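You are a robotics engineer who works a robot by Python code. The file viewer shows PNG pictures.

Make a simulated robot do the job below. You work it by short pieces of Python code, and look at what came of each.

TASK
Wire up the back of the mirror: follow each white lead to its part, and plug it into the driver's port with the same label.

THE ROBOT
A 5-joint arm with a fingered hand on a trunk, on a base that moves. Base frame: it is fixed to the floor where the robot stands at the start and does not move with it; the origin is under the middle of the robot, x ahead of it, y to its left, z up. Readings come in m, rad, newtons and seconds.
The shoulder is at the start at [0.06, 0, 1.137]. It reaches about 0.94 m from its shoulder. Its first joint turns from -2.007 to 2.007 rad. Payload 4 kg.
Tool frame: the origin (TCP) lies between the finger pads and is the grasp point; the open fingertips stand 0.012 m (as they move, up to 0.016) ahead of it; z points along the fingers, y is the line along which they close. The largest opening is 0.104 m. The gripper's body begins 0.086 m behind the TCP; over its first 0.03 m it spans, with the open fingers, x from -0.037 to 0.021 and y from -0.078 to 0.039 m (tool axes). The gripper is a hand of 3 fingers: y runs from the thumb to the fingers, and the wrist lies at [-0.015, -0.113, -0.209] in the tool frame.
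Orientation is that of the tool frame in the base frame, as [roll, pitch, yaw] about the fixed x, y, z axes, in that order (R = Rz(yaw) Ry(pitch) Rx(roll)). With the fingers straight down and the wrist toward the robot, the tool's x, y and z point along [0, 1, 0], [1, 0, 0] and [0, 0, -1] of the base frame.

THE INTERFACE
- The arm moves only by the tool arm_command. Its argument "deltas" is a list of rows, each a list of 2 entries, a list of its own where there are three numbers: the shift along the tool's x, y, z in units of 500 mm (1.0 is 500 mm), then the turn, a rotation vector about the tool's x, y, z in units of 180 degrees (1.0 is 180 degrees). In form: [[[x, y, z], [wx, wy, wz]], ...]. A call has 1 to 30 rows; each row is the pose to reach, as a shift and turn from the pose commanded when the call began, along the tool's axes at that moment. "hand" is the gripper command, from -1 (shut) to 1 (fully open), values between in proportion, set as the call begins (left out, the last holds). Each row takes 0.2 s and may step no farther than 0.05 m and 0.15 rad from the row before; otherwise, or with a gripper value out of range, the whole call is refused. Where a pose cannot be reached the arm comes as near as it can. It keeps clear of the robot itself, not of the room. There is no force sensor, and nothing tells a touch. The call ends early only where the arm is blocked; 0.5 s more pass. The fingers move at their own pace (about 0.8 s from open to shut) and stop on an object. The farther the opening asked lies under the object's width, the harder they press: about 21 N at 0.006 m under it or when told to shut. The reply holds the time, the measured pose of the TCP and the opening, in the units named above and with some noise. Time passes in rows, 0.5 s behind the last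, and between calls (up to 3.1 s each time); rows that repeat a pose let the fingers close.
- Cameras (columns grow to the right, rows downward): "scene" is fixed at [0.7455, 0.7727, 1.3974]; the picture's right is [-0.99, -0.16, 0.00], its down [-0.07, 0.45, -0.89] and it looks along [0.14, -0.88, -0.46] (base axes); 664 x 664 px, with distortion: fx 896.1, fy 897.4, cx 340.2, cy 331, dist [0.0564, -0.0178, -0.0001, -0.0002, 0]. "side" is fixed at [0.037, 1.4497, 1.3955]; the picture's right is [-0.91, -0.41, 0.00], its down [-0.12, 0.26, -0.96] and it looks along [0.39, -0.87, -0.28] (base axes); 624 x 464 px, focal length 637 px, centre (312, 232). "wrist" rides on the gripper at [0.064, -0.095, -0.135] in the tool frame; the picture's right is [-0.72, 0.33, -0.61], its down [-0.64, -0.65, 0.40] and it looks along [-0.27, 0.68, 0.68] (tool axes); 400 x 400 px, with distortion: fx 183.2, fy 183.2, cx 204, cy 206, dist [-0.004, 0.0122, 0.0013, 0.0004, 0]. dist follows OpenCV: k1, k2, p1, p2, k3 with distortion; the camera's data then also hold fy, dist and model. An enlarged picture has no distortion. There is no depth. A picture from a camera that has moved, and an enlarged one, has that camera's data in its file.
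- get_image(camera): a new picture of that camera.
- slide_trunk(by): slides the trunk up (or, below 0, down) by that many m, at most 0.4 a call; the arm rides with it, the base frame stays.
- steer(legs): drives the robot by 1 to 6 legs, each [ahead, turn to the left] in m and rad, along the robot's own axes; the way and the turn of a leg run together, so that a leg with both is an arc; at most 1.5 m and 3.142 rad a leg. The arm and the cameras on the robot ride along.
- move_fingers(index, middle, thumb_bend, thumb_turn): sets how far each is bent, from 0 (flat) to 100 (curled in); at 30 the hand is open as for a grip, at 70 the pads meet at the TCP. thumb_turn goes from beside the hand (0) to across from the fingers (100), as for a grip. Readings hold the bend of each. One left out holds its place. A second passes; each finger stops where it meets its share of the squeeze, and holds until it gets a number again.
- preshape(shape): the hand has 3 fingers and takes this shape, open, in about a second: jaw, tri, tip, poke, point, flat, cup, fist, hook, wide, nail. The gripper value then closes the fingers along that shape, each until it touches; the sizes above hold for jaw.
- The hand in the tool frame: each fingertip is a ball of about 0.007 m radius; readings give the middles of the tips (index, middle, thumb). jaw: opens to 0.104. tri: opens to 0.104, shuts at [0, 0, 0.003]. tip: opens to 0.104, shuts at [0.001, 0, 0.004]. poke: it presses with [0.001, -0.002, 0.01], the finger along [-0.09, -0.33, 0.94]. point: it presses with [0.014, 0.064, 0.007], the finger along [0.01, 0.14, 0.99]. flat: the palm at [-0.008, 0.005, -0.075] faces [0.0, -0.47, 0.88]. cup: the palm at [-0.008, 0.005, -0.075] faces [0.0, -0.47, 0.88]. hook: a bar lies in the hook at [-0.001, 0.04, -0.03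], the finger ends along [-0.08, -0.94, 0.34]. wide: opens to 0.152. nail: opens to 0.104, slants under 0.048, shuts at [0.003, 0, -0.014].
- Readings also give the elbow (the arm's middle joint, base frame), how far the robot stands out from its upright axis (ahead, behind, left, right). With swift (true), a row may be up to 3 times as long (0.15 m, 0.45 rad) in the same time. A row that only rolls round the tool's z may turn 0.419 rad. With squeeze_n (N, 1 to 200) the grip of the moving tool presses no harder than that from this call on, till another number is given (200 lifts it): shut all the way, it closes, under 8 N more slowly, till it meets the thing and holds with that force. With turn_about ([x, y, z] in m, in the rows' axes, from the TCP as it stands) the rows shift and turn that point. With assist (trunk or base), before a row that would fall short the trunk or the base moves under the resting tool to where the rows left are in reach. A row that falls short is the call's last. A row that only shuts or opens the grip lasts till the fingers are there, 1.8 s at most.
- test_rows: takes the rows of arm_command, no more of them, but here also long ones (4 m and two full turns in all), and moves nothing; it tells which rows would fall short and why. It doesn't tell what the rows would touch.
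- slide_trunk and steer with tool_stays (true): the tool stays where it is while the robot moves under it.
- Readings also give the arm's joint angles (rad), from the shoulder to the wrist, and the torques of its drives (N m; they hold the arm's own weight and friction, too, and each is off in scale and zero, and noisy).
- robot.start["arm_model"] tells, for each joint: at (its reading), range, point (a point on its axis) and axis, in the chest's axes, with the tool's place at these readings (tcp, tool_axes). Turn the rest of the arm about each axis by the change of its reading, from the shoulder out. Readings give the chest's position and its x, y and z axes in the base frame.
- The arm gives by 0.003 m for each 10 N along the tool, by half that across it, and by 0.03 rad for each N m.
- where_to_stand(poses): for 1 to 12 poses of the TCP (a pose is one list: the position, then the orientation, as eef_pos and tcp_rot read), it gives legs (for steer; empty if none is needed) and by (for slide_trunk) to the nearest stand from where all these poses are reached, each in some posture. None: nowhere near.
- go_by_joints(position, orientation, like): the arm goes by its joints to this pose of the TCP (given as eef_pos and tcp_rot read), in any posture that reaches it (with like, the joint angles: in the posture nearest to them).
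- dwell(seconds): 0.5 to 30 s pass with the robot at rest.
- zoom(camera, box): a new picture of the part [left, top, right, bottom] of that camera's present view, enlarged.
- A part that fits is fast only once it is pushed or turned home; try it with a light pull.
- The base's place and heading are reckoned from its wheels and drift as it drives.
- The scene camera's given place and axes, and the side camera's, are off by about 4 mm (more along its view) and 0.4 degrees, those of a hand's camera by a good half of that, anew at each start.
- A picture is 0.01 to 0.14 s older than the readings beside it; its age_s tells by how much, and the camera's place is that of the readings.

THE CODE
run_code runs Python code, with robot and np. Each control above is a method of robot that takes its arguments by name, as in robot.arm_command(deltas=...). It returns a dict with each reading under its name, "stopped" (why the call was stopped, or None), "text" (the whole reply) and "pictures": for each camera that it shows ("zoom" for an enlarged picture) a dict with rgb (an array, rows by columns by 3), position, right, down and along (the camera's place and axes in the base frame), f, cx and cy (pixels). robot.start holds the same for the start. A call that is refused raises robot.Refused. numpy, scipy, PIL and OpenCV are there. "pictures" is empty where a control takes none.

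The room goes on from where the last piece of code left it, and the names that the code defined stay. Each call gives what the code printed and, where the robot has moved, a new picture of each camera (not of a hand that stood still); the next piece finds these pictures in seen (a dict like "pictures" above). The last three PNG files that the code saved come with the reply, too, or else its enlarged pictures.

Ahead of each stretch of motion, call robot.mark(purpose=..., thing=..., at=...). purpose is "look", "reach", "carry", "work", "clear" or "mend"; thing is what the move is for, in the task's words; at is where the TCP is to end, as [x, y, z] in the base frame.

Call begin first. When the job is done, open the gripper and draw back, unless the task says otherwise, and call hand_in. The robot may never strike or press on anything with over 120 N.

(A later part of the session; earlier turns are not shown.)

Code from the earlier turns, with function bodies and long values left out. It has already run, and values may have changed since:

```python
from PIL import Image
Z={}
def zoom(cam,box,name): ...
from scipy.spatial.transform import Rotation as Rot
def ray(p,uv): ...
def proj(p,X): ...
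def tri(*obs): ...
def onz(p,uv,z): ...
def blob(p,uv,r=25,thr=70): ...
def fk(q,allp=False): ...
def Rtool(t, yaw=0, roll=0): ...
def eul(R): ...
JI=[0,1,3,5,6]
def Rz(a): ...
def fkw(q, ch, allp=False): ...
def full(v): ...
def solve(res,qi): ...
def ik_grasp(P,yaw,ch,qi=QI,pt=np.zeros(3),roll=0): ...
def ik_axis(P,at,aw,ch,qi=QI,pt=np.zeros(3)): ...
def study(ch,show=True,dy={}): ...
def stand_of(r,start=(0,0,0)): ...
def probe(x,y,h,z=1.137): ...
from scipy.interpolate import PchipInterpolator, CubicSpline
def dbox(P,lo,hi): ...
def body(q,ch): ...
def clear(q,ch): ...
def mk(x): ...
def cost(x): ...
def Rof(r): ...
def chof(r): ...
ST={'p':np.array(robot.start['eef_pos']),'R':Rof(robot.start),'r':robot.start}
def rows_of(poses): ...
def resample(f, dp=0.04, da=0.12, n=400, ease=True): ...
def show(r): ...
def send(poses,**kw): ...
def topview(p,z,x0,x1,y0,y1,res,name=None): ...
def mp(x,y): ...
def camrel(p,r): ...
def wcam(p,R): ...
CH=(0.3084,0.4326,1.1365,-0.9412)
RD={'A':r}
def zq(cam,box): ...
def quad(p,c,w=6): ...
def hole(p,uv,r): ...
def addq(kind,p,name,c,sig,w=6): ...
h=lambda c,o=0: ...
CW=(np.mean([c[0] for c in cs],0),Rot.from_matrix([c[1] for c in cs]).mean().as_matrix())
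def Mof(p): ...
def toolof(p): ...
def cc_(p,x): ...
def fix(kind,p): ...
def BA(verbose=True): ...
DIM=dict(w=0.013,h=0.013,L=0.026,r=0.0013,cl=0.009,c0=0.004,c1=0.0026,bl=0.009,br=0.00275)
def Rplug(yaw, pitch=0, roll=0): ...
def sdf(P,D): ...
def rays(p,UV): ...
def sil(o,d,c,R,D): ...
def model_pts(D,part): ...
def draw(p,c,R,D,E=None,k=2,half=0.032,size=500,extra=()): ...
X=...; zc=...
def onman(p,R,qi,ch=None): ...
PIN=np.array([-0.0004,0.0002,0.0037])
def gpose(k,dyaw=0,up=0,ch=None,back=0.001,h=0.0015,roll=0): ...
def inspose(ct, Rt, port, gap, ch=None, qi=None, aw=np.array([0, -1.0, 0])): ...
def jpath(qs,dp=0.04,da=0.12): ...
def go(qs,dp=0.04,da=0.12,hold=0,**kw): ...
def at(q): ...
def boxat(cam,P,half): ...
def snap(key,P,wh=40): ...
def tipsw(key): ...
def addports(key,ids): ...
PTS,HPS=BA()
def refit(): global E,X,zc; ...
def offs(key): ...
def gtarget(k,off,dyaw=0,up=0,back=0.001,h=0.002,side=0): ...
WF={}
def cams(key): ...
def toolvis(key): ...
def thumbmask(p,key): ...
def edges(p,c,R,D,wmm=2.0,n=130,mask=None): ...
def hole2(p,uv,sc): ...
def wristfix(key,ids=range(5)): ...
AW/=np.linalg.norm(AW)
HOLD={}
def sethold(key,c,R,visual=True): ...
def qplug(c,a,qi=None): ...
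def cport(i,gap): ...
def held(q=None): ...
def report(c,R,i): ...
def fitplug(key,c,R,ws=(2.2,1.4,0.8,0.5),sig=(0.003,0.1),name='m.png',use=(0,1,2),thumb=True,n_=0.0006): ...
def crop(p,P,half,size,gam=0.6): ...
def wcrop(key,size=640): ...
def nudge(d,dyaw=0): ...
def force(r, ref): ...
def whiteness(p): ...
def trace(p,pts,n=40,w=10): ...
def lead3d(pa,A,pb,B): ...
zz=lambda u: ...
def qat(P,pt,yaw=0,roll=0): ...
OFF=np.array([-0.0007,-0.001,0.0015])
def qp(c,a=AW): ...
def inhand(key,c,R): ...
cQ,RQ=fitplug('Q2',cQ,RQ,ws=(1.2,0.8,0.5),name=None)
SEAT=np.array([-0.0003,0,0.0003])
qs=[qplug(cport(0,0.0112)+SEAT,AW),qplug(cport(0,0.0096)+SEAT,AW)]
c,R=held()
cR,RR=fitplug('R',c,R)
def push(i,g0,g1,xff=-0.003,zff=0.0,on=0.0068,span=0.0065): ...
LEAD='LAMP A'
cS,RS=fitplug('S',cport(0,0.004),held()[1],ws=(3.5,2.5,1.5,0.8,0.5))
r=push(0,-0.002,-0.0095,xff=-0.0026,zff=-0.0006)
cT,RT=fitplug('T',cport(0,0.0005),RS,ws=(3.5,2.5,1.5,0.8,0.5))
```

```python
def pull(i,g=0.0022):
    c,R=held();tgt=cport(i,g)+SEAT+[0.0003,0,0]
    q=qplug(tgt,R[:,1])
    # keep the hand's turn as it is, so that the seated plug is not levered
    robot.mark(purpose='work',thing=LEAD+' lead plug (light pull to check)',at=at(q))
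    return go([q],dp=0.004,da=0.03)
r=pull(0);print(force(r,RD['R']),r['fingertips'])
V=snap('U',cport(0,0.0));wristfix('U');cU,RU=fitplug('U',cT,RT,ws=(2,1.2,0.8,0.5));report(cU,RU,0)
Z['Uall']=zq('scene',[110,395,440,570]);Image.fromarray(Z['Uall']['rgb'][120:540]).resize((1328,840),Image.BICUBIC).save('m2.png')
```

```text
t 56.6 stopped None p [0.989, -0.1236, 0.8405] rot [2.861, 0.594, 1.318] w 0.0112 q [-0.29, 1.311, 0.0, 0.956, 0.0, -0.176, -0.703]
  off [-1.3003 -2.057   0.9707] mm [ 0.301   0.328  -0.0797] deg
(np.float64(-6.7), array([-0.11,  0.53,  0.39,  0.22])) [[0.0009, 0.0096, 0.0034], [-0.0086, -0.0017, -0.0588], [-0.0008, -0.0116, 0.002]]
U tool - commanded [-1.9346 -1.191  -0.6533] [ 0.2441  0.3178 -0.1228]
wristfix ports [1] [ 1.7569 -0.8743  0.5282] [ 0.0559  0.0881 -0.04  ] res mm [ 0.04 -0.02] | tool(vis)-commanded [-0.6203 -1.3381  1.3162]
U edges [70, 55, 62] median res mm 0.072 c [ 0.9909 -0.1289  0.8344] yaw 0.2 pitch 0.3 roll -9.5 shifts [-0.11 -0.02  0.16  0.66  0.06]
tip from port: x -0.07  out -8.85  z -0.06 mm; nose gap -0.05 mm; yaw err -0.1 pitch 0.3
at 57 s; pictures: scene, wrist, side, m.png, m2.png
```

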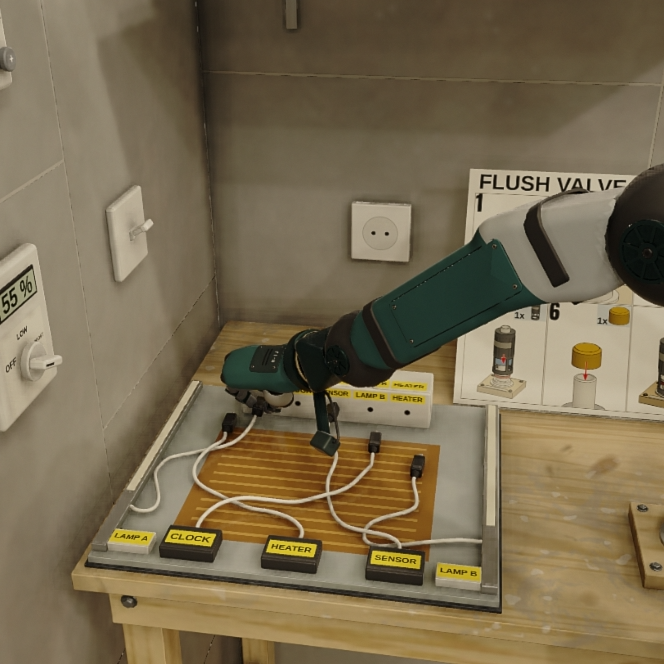

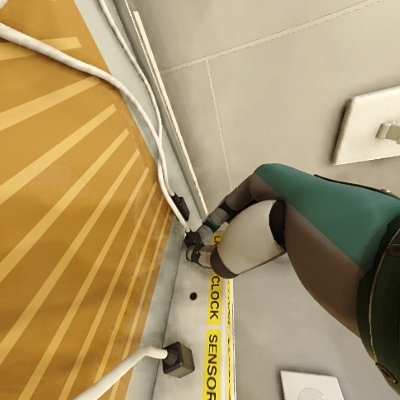

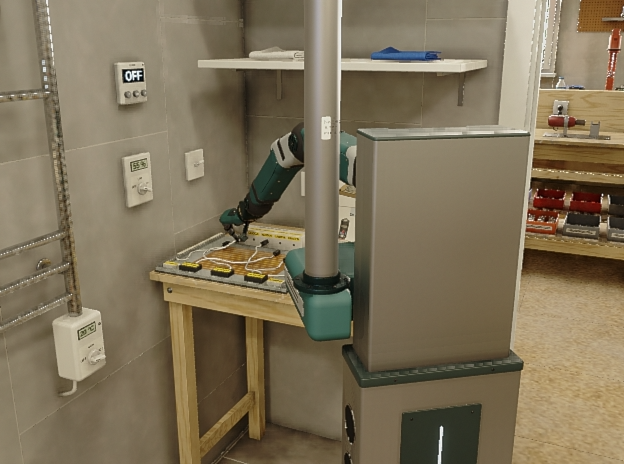

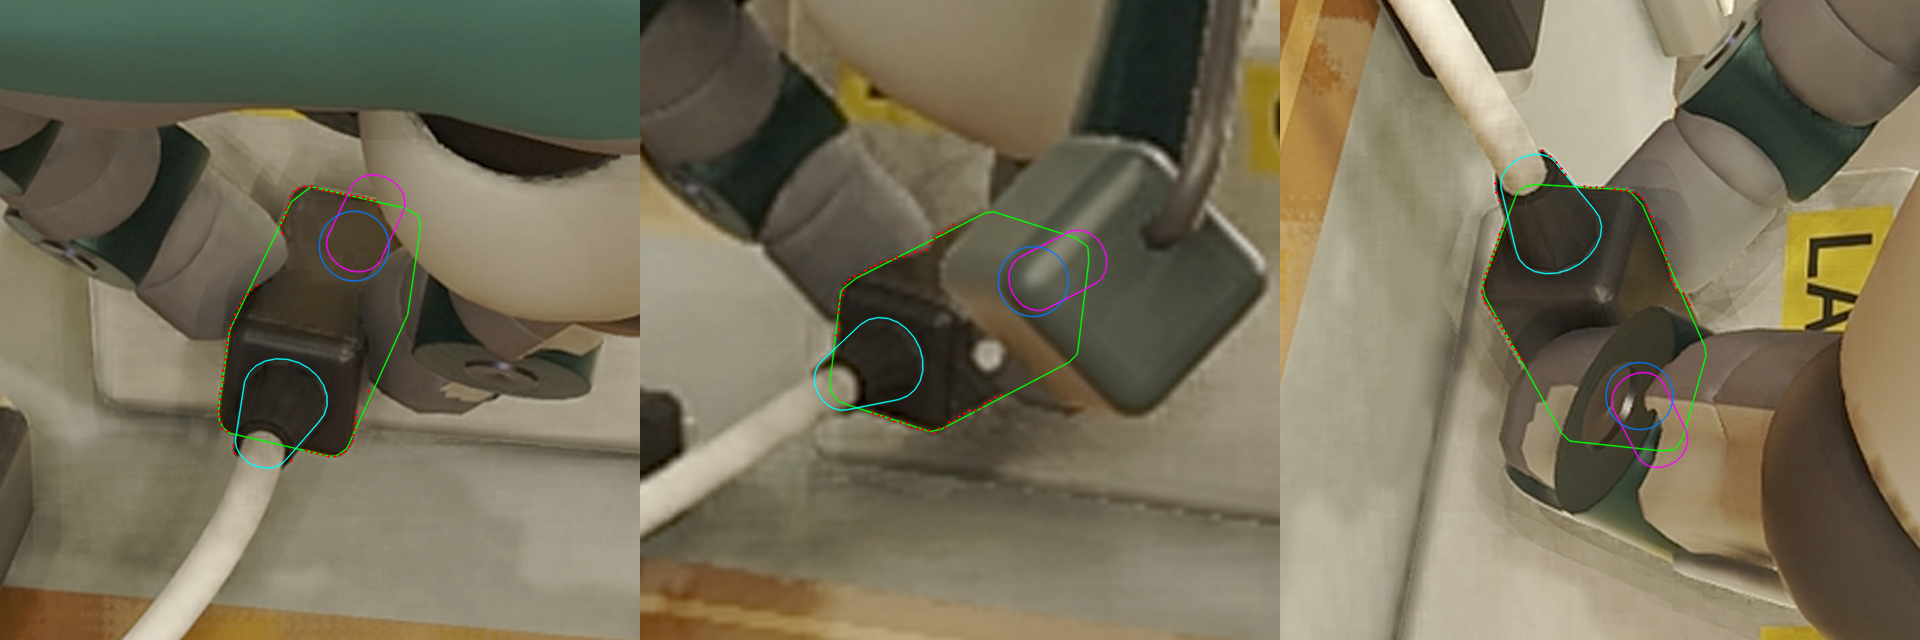

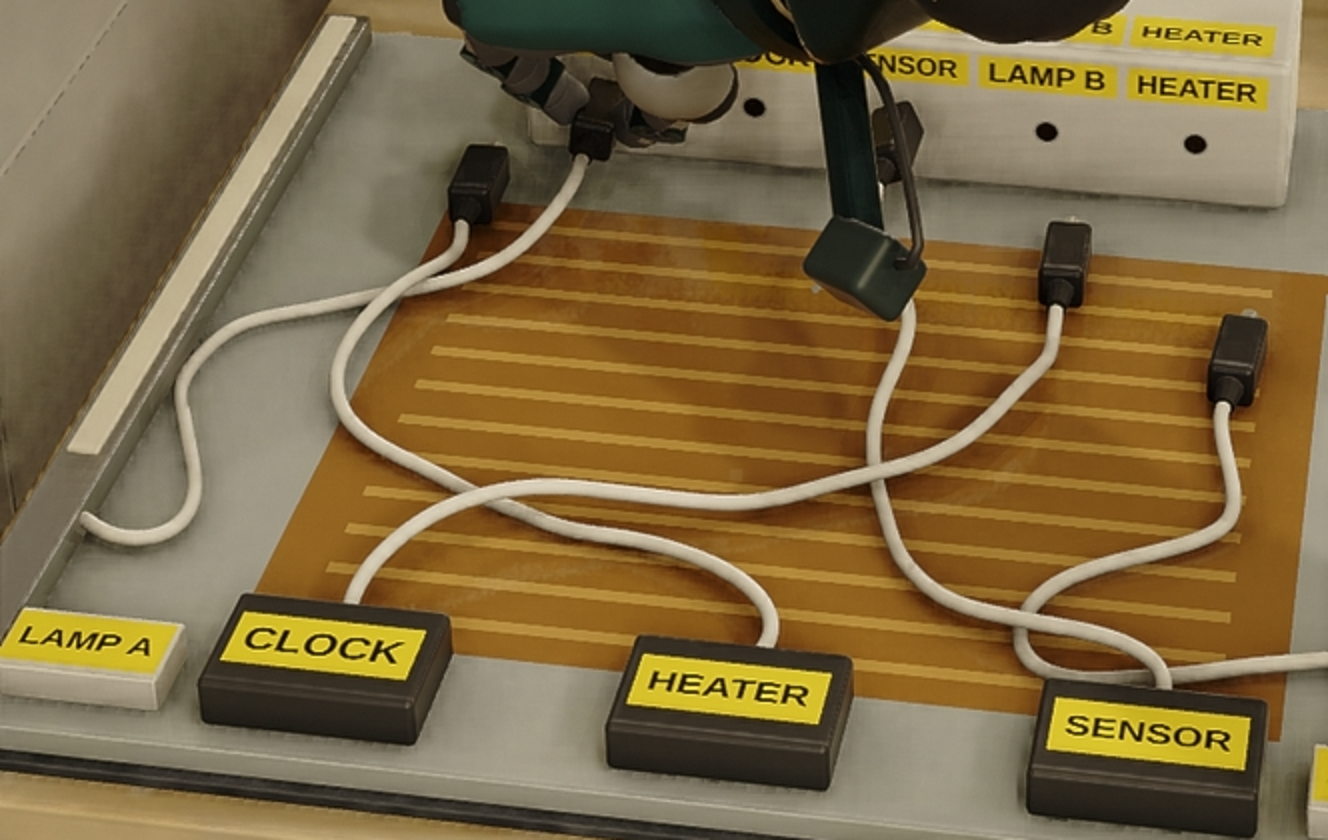

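```python
def locate(k,key,ws=(4,2.5,1.5,0.8,0.5),use=(0,1),c0=None,R0=None):
    c=np.r_[X[k][:2],zc] if c0 is None else c0;snap(key,c);WF[key]=np.zeros(6)
    c,R=fitplug(key,c,Rplug(X[k][2]) if R0 is None else R0,ws=ws,use=use,thumb=False,sig=(0.004,0.15),name='m2.png');return c,R
c4,R4=locate(4,'V4')
```

```text
V4 tool - commanded [-1.9346 -1.191  -0.6533] [ 0.2441  0.3178 -0.1228]
V4 edges [101, 112, 0] median res mm 0.057 c [ 0.8466 -0.0978  0.8185] yaw 1.4 pitch 0.0 roll -0.3 shifts [-0.01  0.02  0.    0.    0.  ]
at 57 s; pictures: m2.png
```

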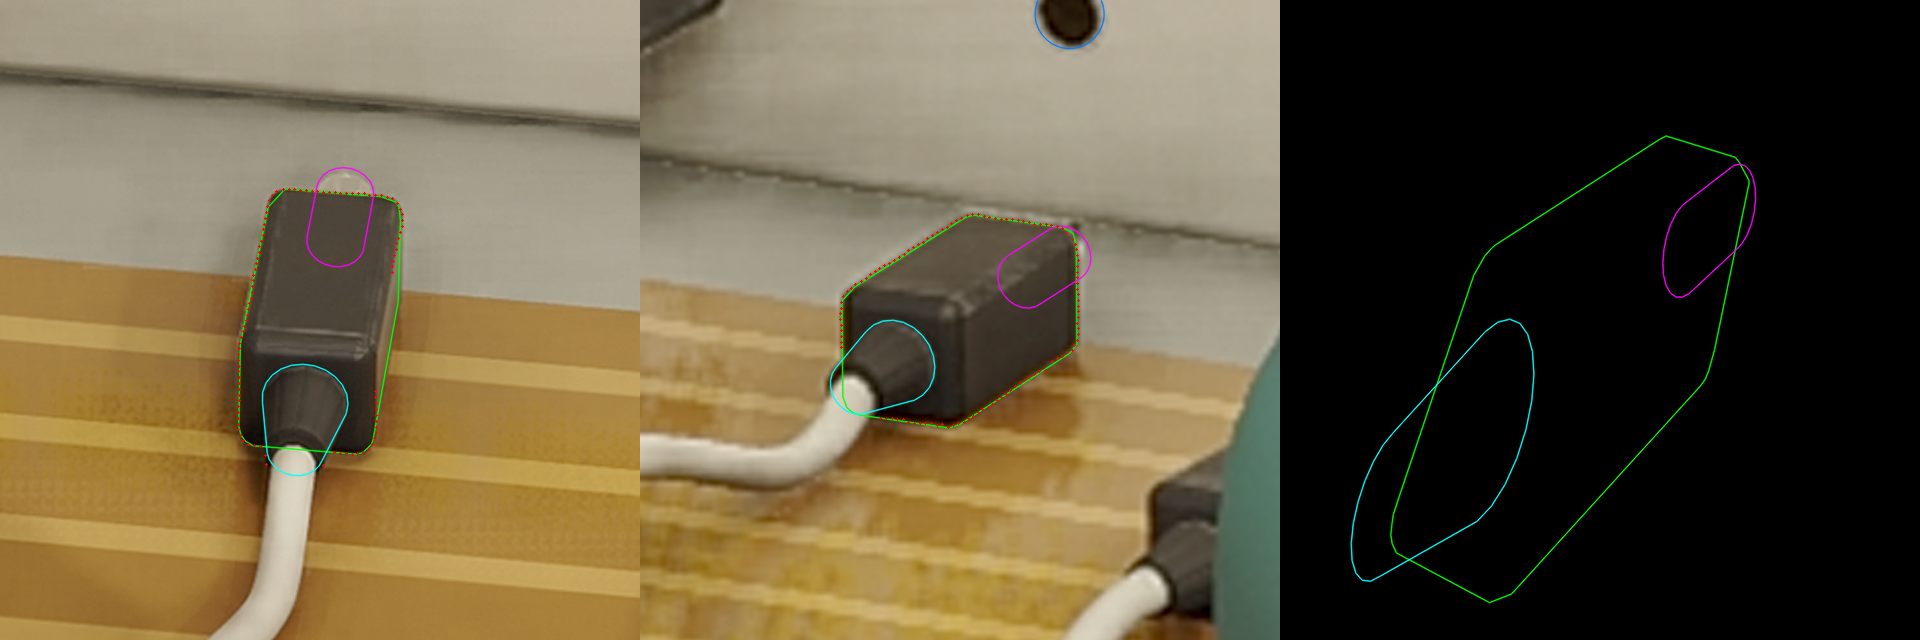

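```python
def leave(up=0.024,back=0.006):
    p,R=ST['p'],ST['R'];P=p+R@PIN+OFF;yw=np.degrees(np.arctan2(R[1,1],R[0,1]));rl=np.degrees(np.arcsin(-R[2,1]))
    return P,yw,rl,qat(P+[0,back,up],PIN,yw*0.9,rl*0.9)
OFF=np.array([-0.0007,-0.001,0.0016])
P0,yw,rl,qu=leave();print(P0,yw,rl)
Pg=c4-0.001*R4[:,1]+[0,0,0.002];gy=-0.8
qs=[qu,qat([0.955,-0.108,0.869],PIN,yw*0.5,rl*0.5),qat([0.875,-0.097,0.866],PIN,gy,0),qat(Pg+[0.001,0,0.026],PIN,gy,0),qat(Pg+[0,0,0.012],PIN,gy,0)]
qg=qat(Pg,PIN,gy,0)
for q in qs+[qg]:
    p,R=fkw(q,CH);print(q[JI].round(2),'cam',(p+R@CW[0]).round(3),{k:round(float(v),3) for k,v in clear(q,CH).items() if v<0.1 and k!='top'})
robot.mark(purpose='clear',thing='LAMP A lead plug',at=at(qu))
def chain(*parts):
    q_=ST['q'];poses=[]
    for qs,dp,da in parts: poses+=jpath(qs,dp,da);ST['q']=qs[-1]
    ST['q']=q_;return poses
def vpath(qs,dps,da=0.1):
    # one smooth curve through qs, with the step length going from waypoint to waypoint as dps
    Q=np.array([ST['q']]+list(qs));P=np.array([fkw(q,CH)[0] for q in Q]);L=np.r_[0,np.cumsum(np.linalg.norm(np.diff(P,axis=0),axis=1)+1e-4)];f=PchipInterpolator(L,Q)
    s=np.linspace(0,L[-1],300);F=[fkw(f(u),CH) for u in s];st=np.interp(s,L,dps)
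    d=[max(np.linalg.norm(b[0]-a[0])/w,np.linalg.norm(Rot.from_matrix(a[1].T@b[1]).as_rotvec())/da) for a,b,w in zip(F,F[1:],st)];C=np.r_[0,np.cumsum(d)];N=int(np.ceil(C[-1]))
    return [fkw(f(u),CH) for u in np.interp(np.arange(1,N+1)/N*C[-1],C,s)]
def run(poses,q,**kw):
    tr=robot.test_rows(deltas=rows_of(poses));assert 'every row' in tr['text'],tr['text']
    r=send(poses,**kw);ST['q']=q;return r
r=run([(ST['p'],ST['R'])],ST['q'],hand=-0.52)
robot.mark(purpose='reach',thing='CLOCK lead plug',at=at(qg))
r=run(vpath(qs+[qg],[0.008,0.02,0.035,0.03,0.016,0.009,0.004]),qg)
def atplug(key,c,R):
    snap(key,c);wristfix(key);tp,Rv=toolvis(key);d=(tp+Rv@PIN-c)@R*1000;print('pinch - plug',d,ST['r']['fingertips'])
    Image.fromarray(np.hstack([draw(p,c,R,DIM,half=0.04,size=640,extra=[(tp+Rv@HPS[n],0.007) for n in('idx','thb')]) for p in cams(key)])).save('m.png');return d
d=atplug('W',c4,R4)
```

```text
[ 0.9902 -0.1251  0.8385] -5.177191806286987 -13.621256310958131
[-0.3   1.25  1.   -0.14 -0.71] cam [0.894 0.022 0.915] {'wallx': 0.035}
[-0.29  1.13  1.18 -0.14 -0.79] cam [0.86  0.031 0.929] {'wallx': 0.069}
[-0.24  0.98  1.5  -0.23 -0.92] cam [0.783 0.042 0.932] {}
[-0.21  0.98  1.59 -0.35 -0.96] cam [0.756 0.044 0.908] {}
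[-0.21  1.01  1.58 -0.37 -0.96] cam [0.755 0.044 0.893] {'valve': 0.099}
[-0.21  1.04  1.56 -0.39 -0.96] cam [0.755 0.044 0.881] {'valve': 0.093}
t 57.9 stopped None p [0.9893, -0.1225, 0.8414] rot [2.861, 0.594, 1.318] w 0.0254 q [-0.29, 1.307, 0.0, 0.962, 0.0, -0.176, -0.703]
  off [-1.0003 -0.957   1.8707] mm [ 0.301   0.328  -0.0797] deg
t 60.5 stopped None p [0.8458, -0.0937, 0.8239] rot [3.141, 0.712, 1.553] w 0.0258 q [-0.209, 1.035, 0.0, 1.571, 0.0, -0.386, -0.962]
  off [-1.2938 -0.6322  2.4419] mm [ 0.1034 -0.0273 -0.1974] deg
W tool - commanded [-1.3394 -1.0958  1.6397] [ 0.0426  0.0892 -0.2768]
wristfix ports [4] [ 0.3518 -0.0331  0.0116] [ 0.0022  0.0197 -0.01  ] res mm [ 0.01 -0.  ] | tool(vis)-commanded [-1.1671 -1.1371  2.0214]
pinch - plug [ 0.4753 -0.875   2.4224] [[-0.0003, 0.0198, 0.004], [-0.0099, -0.004, -0.048], [-0.0013, -0.0206, 0.0019]]
at 61 s; pictures: scene, wrist, side, m.png
```

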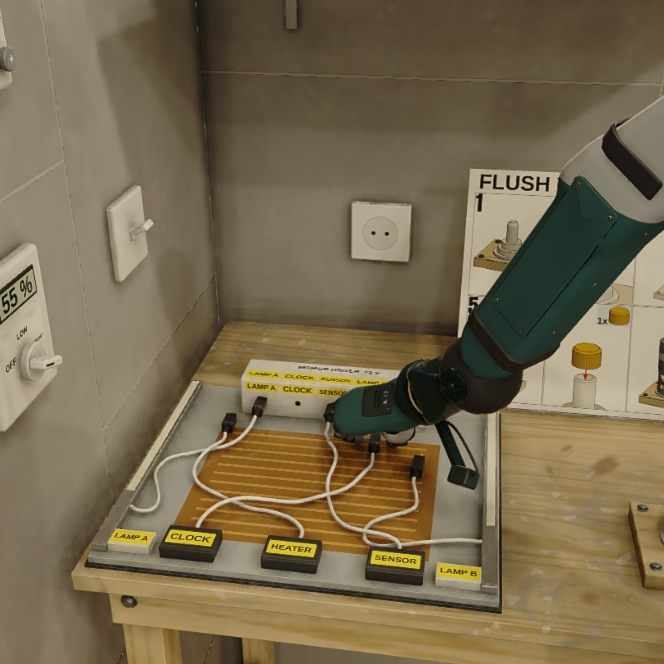

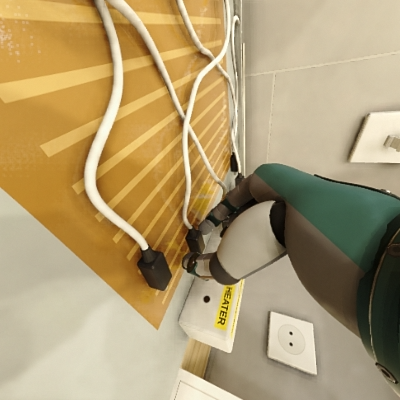

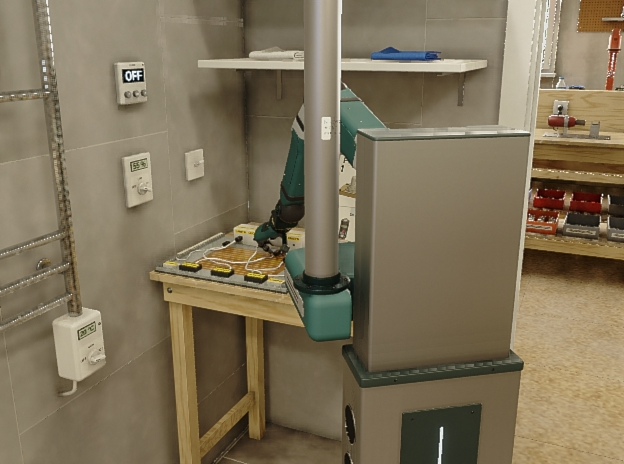

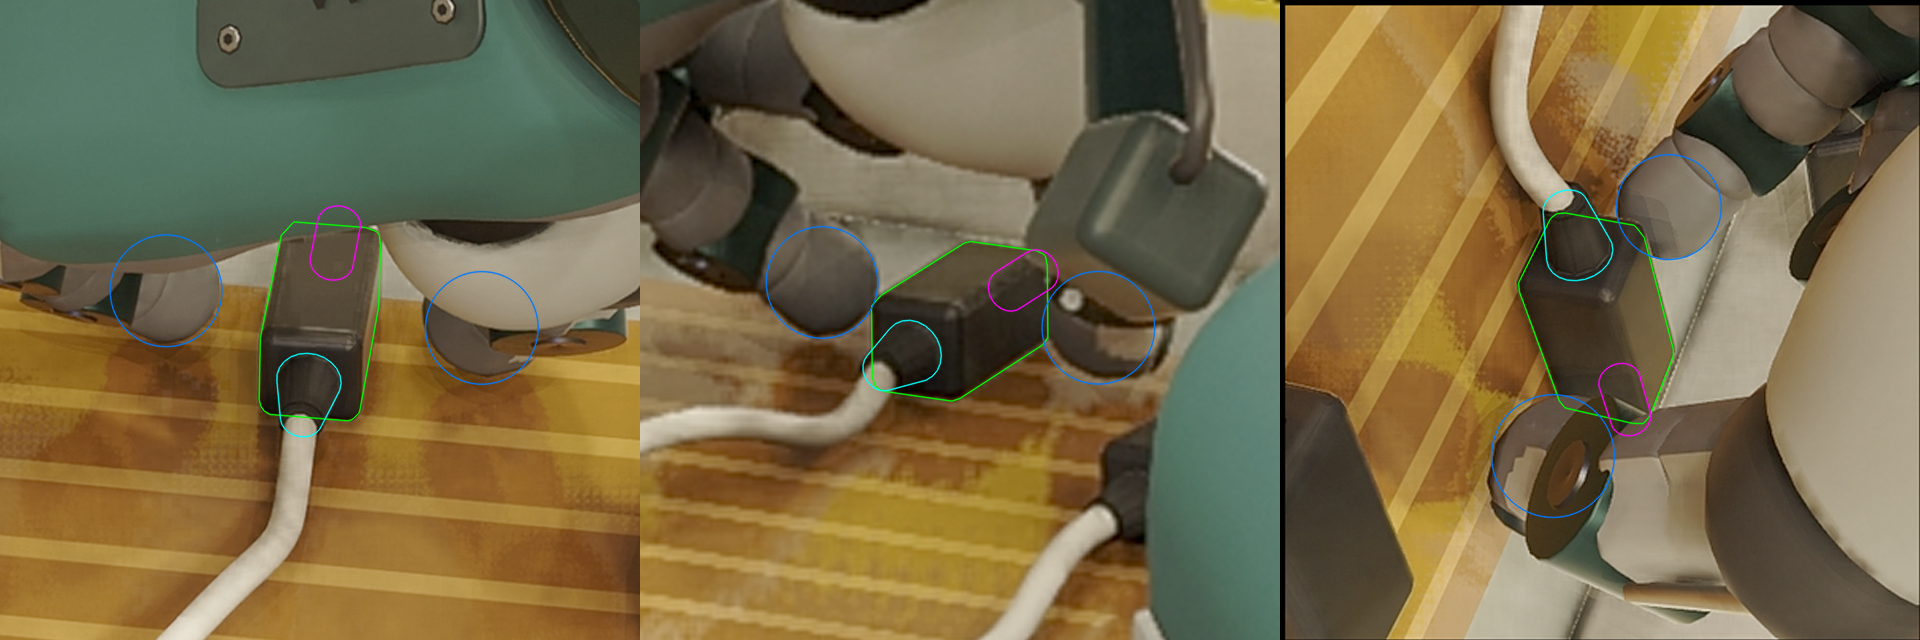

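```python
robot.mark(purpose='reach',thing='CLOCK lead plug',at=at(ST['q']))
r=send([(ST['p'],ST['R'])]*2,hand=-1);print(r['fingertips'])
V=snap('X',c4);wristfix('X');cX,RX=fitplug('X',c4,R4,ws=(3,2.2,1.4,0.8,0.5));inhand('X',cX,RX)
sethold('X',cX,RX)
for g_ in (0.014,-0.008):
    q=qplug(cport(1,g_)-OFF,AW);p,R=fkw(q,CH);print(q[JI].round(2),'roll',np.degrees(np.arcsin(-R[2,1])).round(1),'cam',(p+R@CW[0]).round(3))
```

```text
t 61.8 stopped None p [0.8457, -0.0935, 0.8258] rot [3.137, 0.715, 1.552] w 0.0069 q [-0.211, 1.031, 0.0, 1.574, 0.0, -0.387, -0.962]
  off [-1.3938 -0.4322  4.3419] mm [-0.0713 -0.1977 -0.1045] deg
[[0.0038, 0.0077, 0.0042], [-0.0086, -0.0042, -0.0514], [-0.0026, -0.0138, 0.0027]]
X tool - commanded [-0.0988  0.1965  4.9874] [-0.064  -0.2794 -0.2116]
wristfix ports [4] [ 0.5702  0.4718 -0.25  ] [-0.0338  0.0324 -0.016 ] res mm [0.01 0.01] | tool(vis)-commanded [-0.4444 -0.1535  5.7784]
X edges [41, 38, 42] median res mm 0.171 c [ 0.8441 -0.0952  0.821 ] yaw 7.6 pitch 2.6 roll -8.1 shifts [ 0.05 -0.23 -1.41  0.67 -0.33]
X plug in tool [ 2.5 -2.5  6. ] pinch from plug centre (across, fwd, up) [ 0.  -0.1  3.2]
[-0.26  1.21  1.26 -0.51 -0.62] roll -21.6 cam [0.855 0.033 0.873]
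[-0.24  1.24  1.16 -0.38 -0.66] roll -17.9 cam [0.858 0.011 0.879]
at 62 s; pictures: scene, wrist, side, m.png
```

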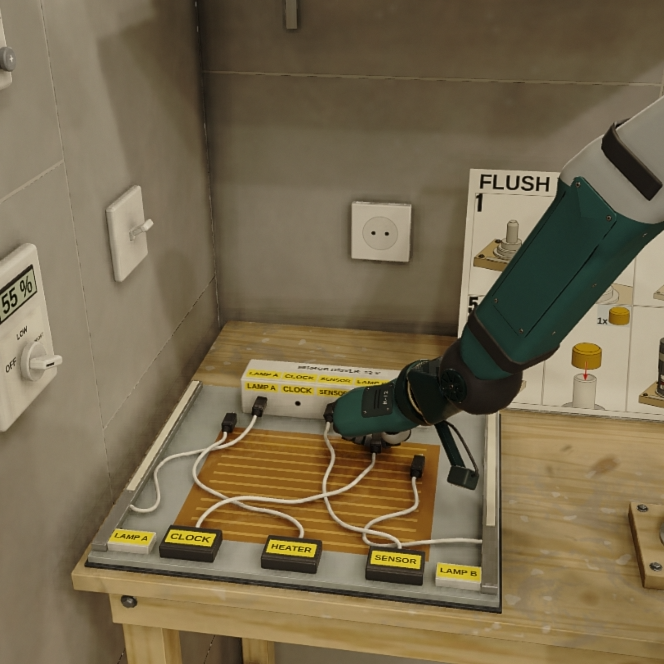

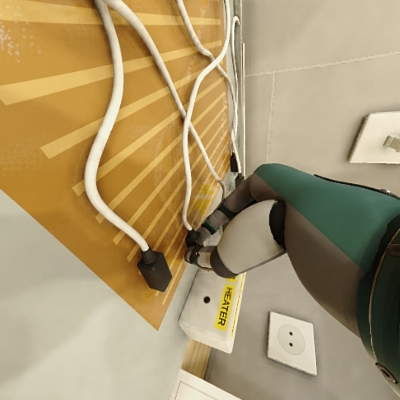

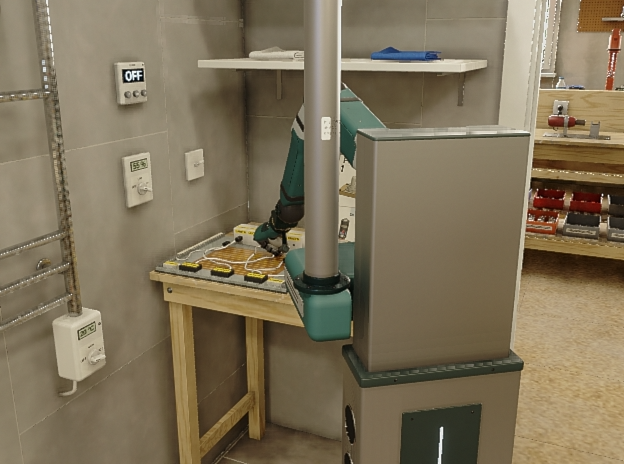

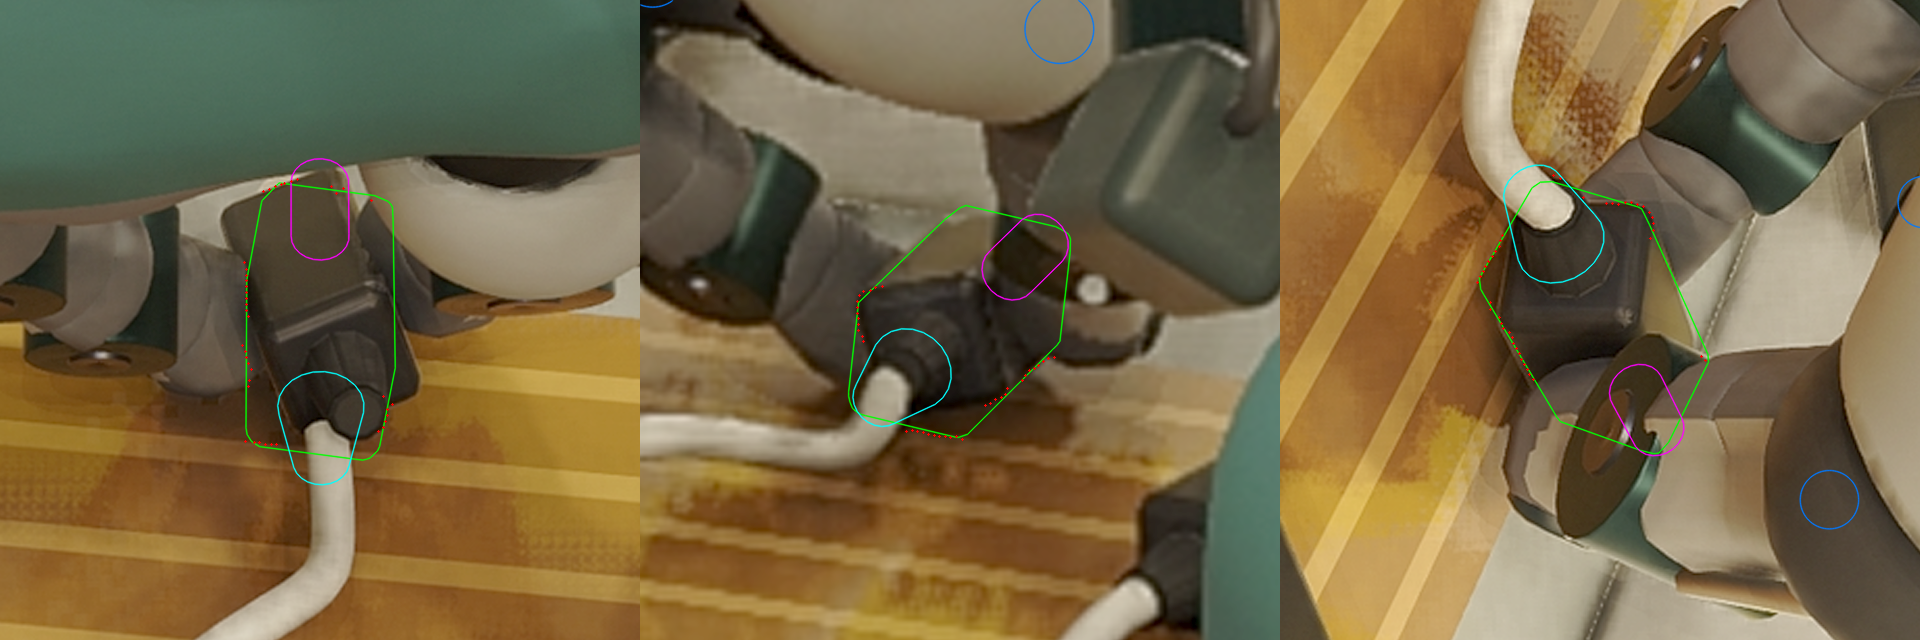

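```python
robot.mark(purpose='mend',thing='CLOCK lead plug (twisted in the pinch)',at=at(ST['q']))
r=send([(ST['p'],ST['R'])]*2,hand=-1,squeeze_n=4);print(r['fingertips'],r['bend'])
V=snap('Y',c4);wristfix('Y');cY,RY_=fitplug('Y',c4,Rz(0.08)@R4,ws=(3,2.2,1.4,0.8,0.5),sig=(0.003,0.2));inhand('Y',cY,RY_)
```

```text
t 63.2 stopped None p [0.8466, -0.0939, 0.8239] rot [-3.14, 0.713, 1.555] w 0.0079 q [-0.211, 1.035, 0.0, 1.571, 0.0, -0.386, -0.962]
  off [-0.4938 -0.8322  2.4419] mm [ 0.0476  0.0683 -0.1648] deg
[[0.0009, 0.0095, 0.0037], [-0.0085, -0.0029, -0.0543], [0.0012, -0.0155, 0.0031]] [66.0, 98.0, 65.0, 100.0]
Y tool - commanded [-2.4561 -0.1129  3.3275] [ 0.076  -0.0156 -0.1216]
wristfix ports [4] [-0.1413 -0.9687  0.4931] [ 0.0688 -0.0083  0.0034] res mm [-0.   -0.02] | tool(vis)-commanded [-1.3702  0.4409  2.8547]
Y edges [65, 54, 58] median res mm 0.058 c [ 0.8449 -0.0963  0.8191] yaw -2.3 pitch -1.5 roll 0.0 shifts [-0.12 -0.05  0.23  0.82  0.27]
Y plug in tool [ 0.6 -0.7  6.3] pinch from plug centre (across, fwd, up) [ 2.3 -2.2  1.9]
at 63 s; pictures: scene, wrist, side, m.png
```

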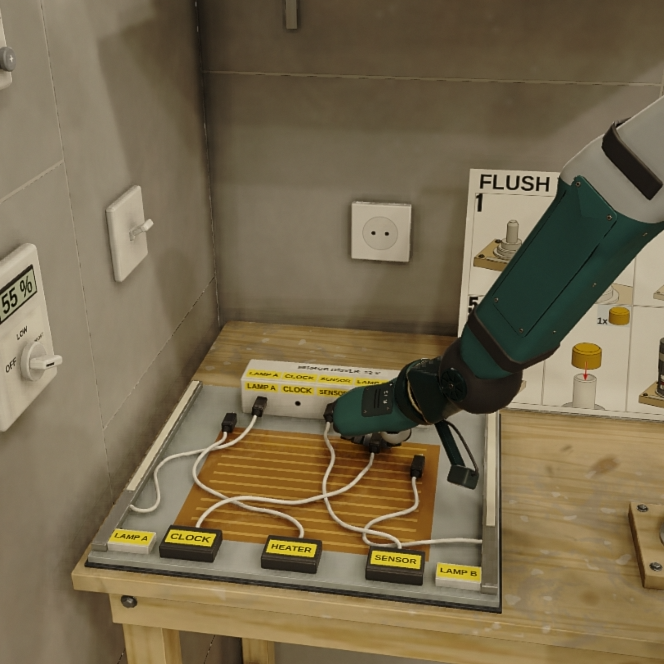

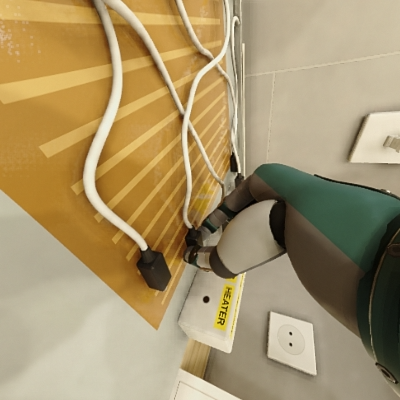

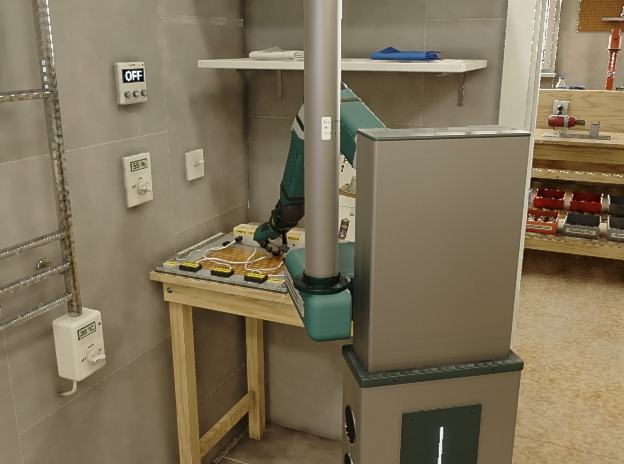

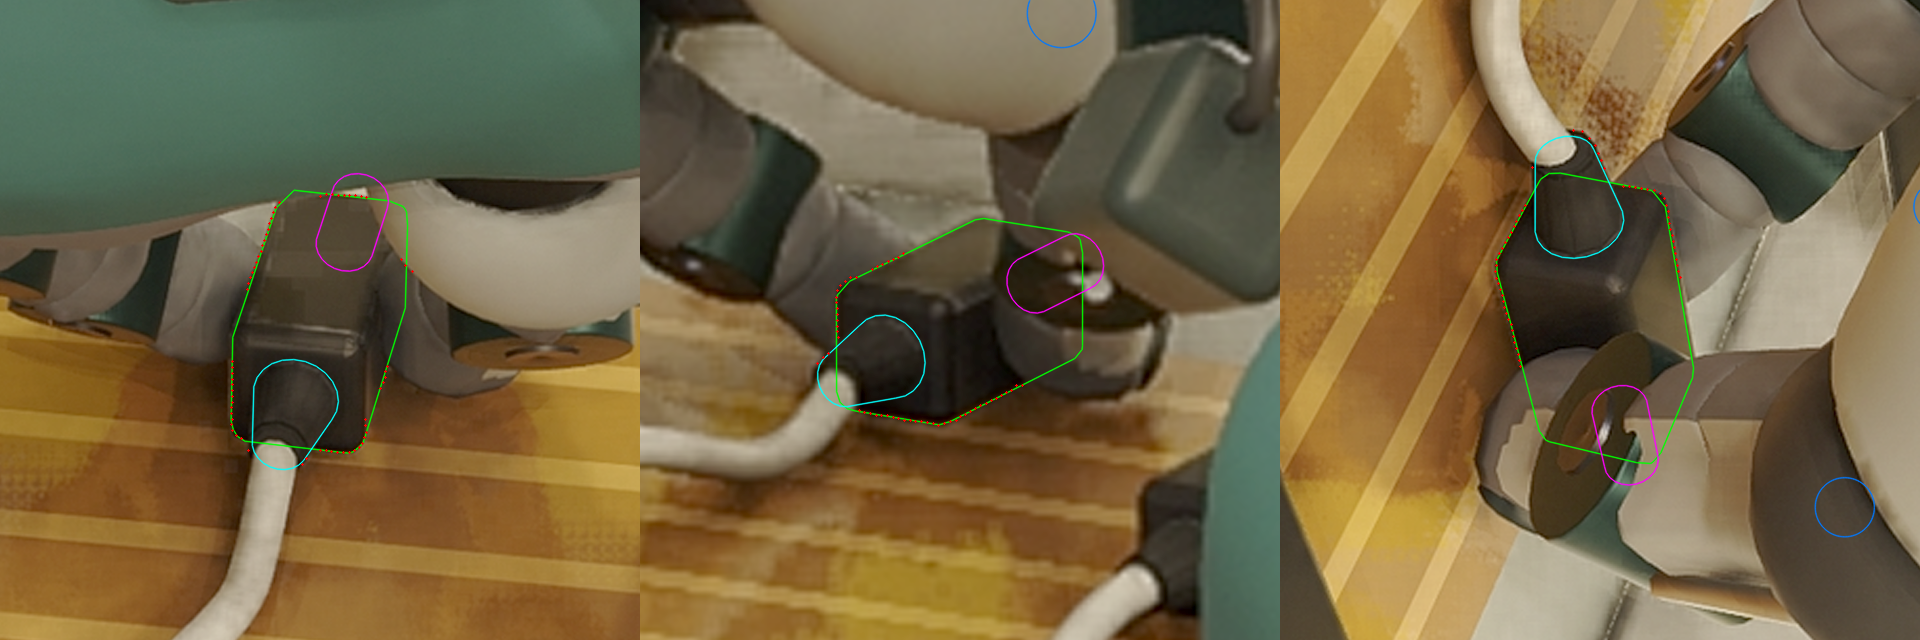

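```python
sethold('Y',cY,RY_);HOLD['c']=HOLD['c']+[0,0.0005,0.0007]
a0=RY_[:,1]
qs=[qp([0.8455,-0.094,0.838],a0),qp([0.862,-0.091,0.853],0.8*a0+0.2*AW),qp([0.915,-0.092,0.855],0.3*a0+0.7*AW),qp([0.943,-0.102,0.843]),qp(cport(1,0.0138)+SEAT)]
for q in qs:
    p,R=fkw(q,CH);print(q[JI].round(2),'roll',np.degrees(np.arcsin(-R[2,1])).round(1),'cam',(p+R@CW[0]).round(3))
robot.mark(purpose='carry',thing='CLOCK lead plug',at=at(qs[-1]))
r=run(vpath(qs,[0.005,0.012,0.018,0.018,0.012,0.005],0.07),qs[-1],hand=-1,squeeze_n=13);print(r['fingertips'])
c,R=held();V=snap('a1',c);wristfix('a1');ca,Ra=fitplug('a1',c+OFF,R,ws=(3,2.2,1.4,0.8,0.5));report(ca,Ra,1);inhand('a1',ca,Ra)
```

```text
[-0.22  0.99  1.6  -0.38 -0.96] roll -0.4 cam [0.754 0.049 0.902]
[-0.23  0.97  1.59 -0.37 -0.94] roll -2.0 cam [0.768 0.051 0.913]
[-0.28  1.06  1.44 -0.36 -0.9 ] roll -5.9 cam [0.814 0.049 0.906]
[-0.29  1.15  1.28 -0.31 -0.9 ] roll -6.3 cam [0.839 0.038 0.893]
[-0.28  1.19  1.2  -0.25 -0.92] roll -4.8 cam [0.844 0.025 0.887]
t 66.0 stopped None p [0.9462, -0.1108, 0.8404] rot [3.031, 0.731, 1.525] w 0.0083 q [-0.278, 1.187, 0.0, 1.206, 0.0, -0.25, -0.918]
  off [-0.4376 -0.7865  1.5353] mm [ 0.3152  0.1103 -0.0809] deg
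[[0.0016, 0.0097, 0.0043], [-0.0095, -0.0016, -0.0578], [0.0012, -0.0155, 0.0031]]
a1 tool - commanded [0.0547 0.2968 1.7037] [ 0.2227  0.2114 -0.1476]
wristfix ports [3] [-0.8673 -0.0186 -0.1651] [-0.0051 -0.0372  0.0309] res mm [-0.02 -0.  ] | tool(vis)-commanded [-0.3213  0.5197  0.7872]
a1 edges [62, 67, 60] median res mm 0.058 c [ 0.945  -0.1133  0.8346] yaw 1.5 pitch 4.8 roll -3.9 shifts [-0.15  0.01 -0.08  0.62  0.14]
tip from port: x -1.13  out 7.03  z 1.92 mm; nose gap 15.83 mm; yaw err 1.3 pitch 4.8
a1 plug in tool [ 0.5 -1.8  6.2] pinch from plug centre (across, fwd, up) [ 1.1 -2.3  1.4]
at 67 s; pictures: scene, wrist, side, m.png
```

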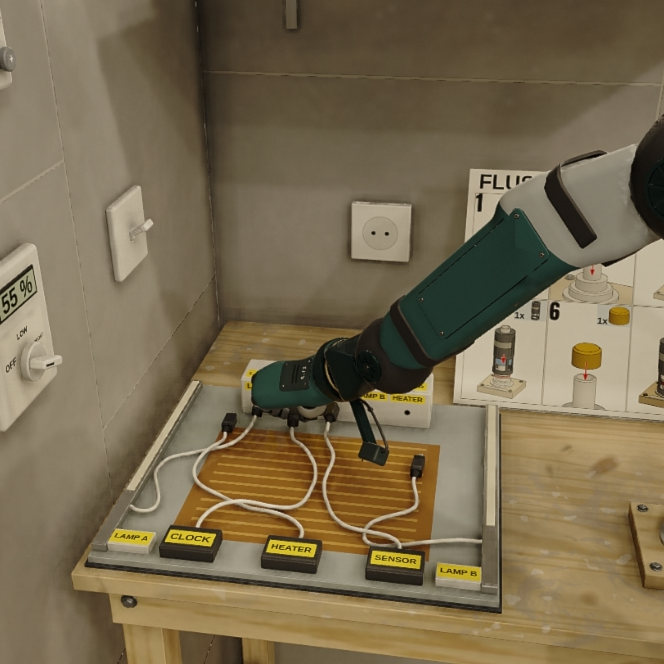

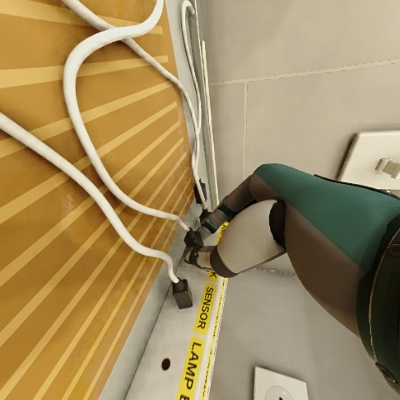

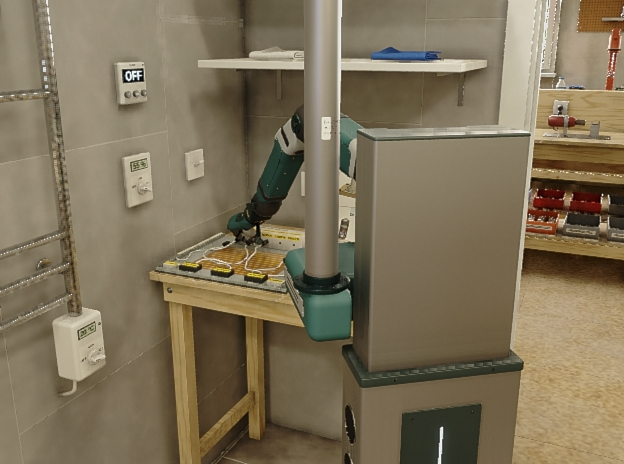

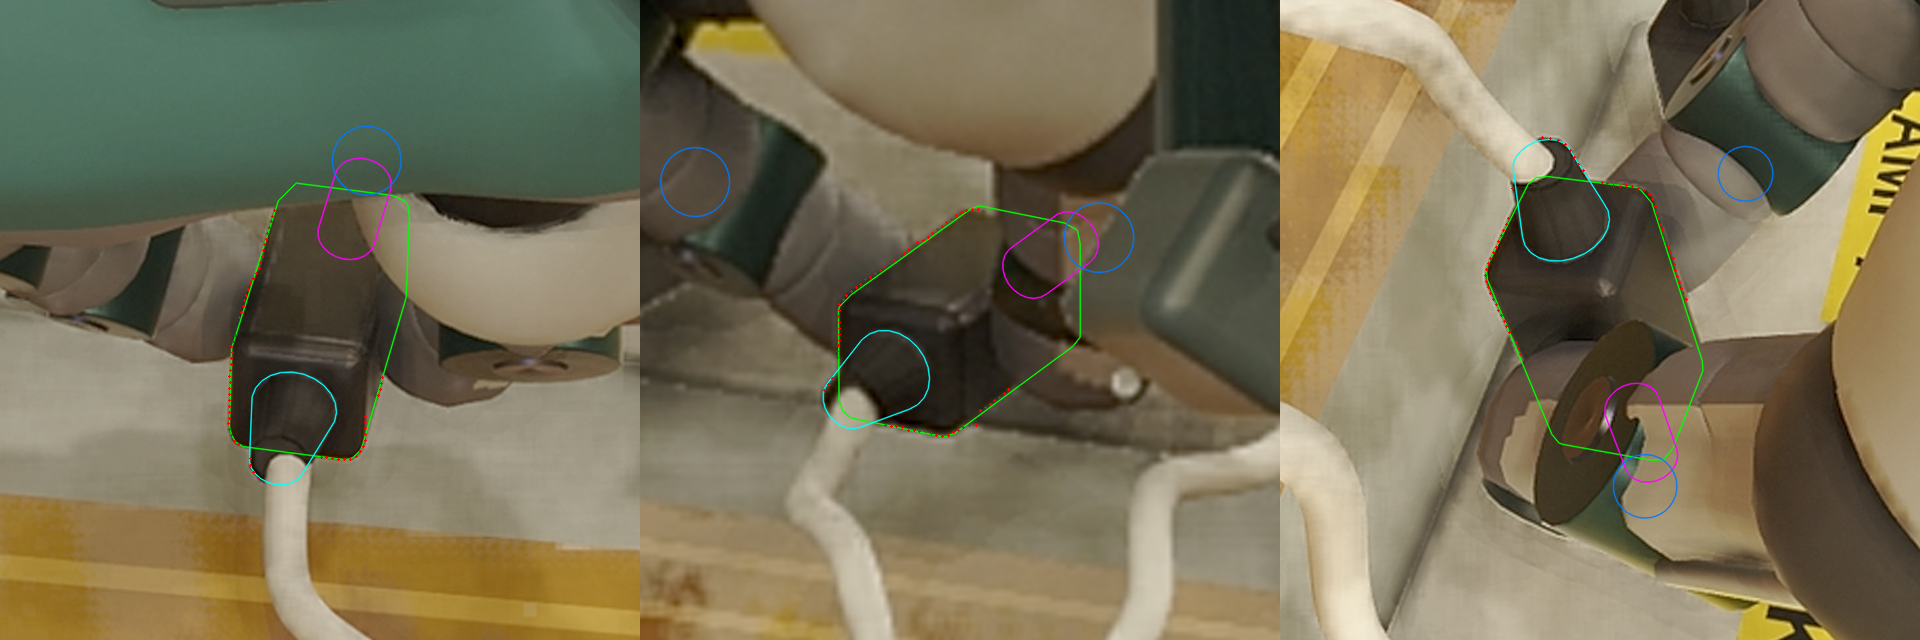

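```python
SEAT=np.array([-0.0002,0,0.0002])
sethold('a1',ca,Ra,visual=False)
qs=[qplug(cport(1,0.0122)+SEAT,AW+0.15*(Ra[:,1]-AW)),qplug(cport(1,0.0099)+SEAT,AW)]
for q in qs:
    p,R=fkw(q,CH);print(q[JI].round(2),'roll',np.degrees(np.arcsin(-R[2,1])).round(1),'cam',(p+R@CW[0]).round(3))
robot.mark(purpose='carry',thing='CLOCK lead plug',at=at(qs[-1]))
r=go(qs,dp=0.003,da=0.04)
c,R=held();V=snap('a2',c);wristfix('a2');ca,Ra=fitplug('a2',c,R);report(ca,Ra,1);print(r['joint torques'],r['fingertips'])
```

```text
[-0.28  1.21  1.11 -0.1  -0.89] roll -2.1 cam [0.851 0.019 0.902]
[-0.27  1.22  1.08 -0.06 -0.89] roll -1.3 cam [0.853 0.016 0.905]
t 68.7 stopped None p [0.9473, -0.1167, 0.8405] rot [3.114, 0.654, 1.554] w 0.0076 q [-0.272, 1.21, 0.0, 1.091, 0.0, -0.058, -0.887]
  off [-1.1349 -0.4464  1.3556] mm [ 0.1155  0.0234 -0.055 ] deg
a2 tool - commanded [-1.6602  0.3095  0.171 ] [ 0.0643  0.0878 -0.0719]
wristfix ports [3] [ 1.3384 -0.5786  0.8145] [ 0.0516  0.0624 -0.0404] res mm [ 0.03 -0.01] | tool(vis)-commanded [-0.1123  0.0381  1.2726]
a2 edges [75, 61, 63] median res mm 0.057 c [ 0.9464 -0.1195  0.8355] yaw 3.9 pitch 1.4 roll 1.7 shifts [-0.15  0.01  0.17  0.84  0.04]
tip from port: x 1.20  out 0.83  z 1.53 mm; nose gap 9.63 mm; yaw err 3.6 pitch 1.4
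[0.28, -21.99, 0.03, -7.37, 0.09, -0.91, -0.06] [[0.0016, 0.0097, 0.0043], [-0.0076, -0.0022, -0.0574], [0.0001, -0.0141, 0.0028]]
at 70 s; pictures: scene, wrist, side, m.png
```

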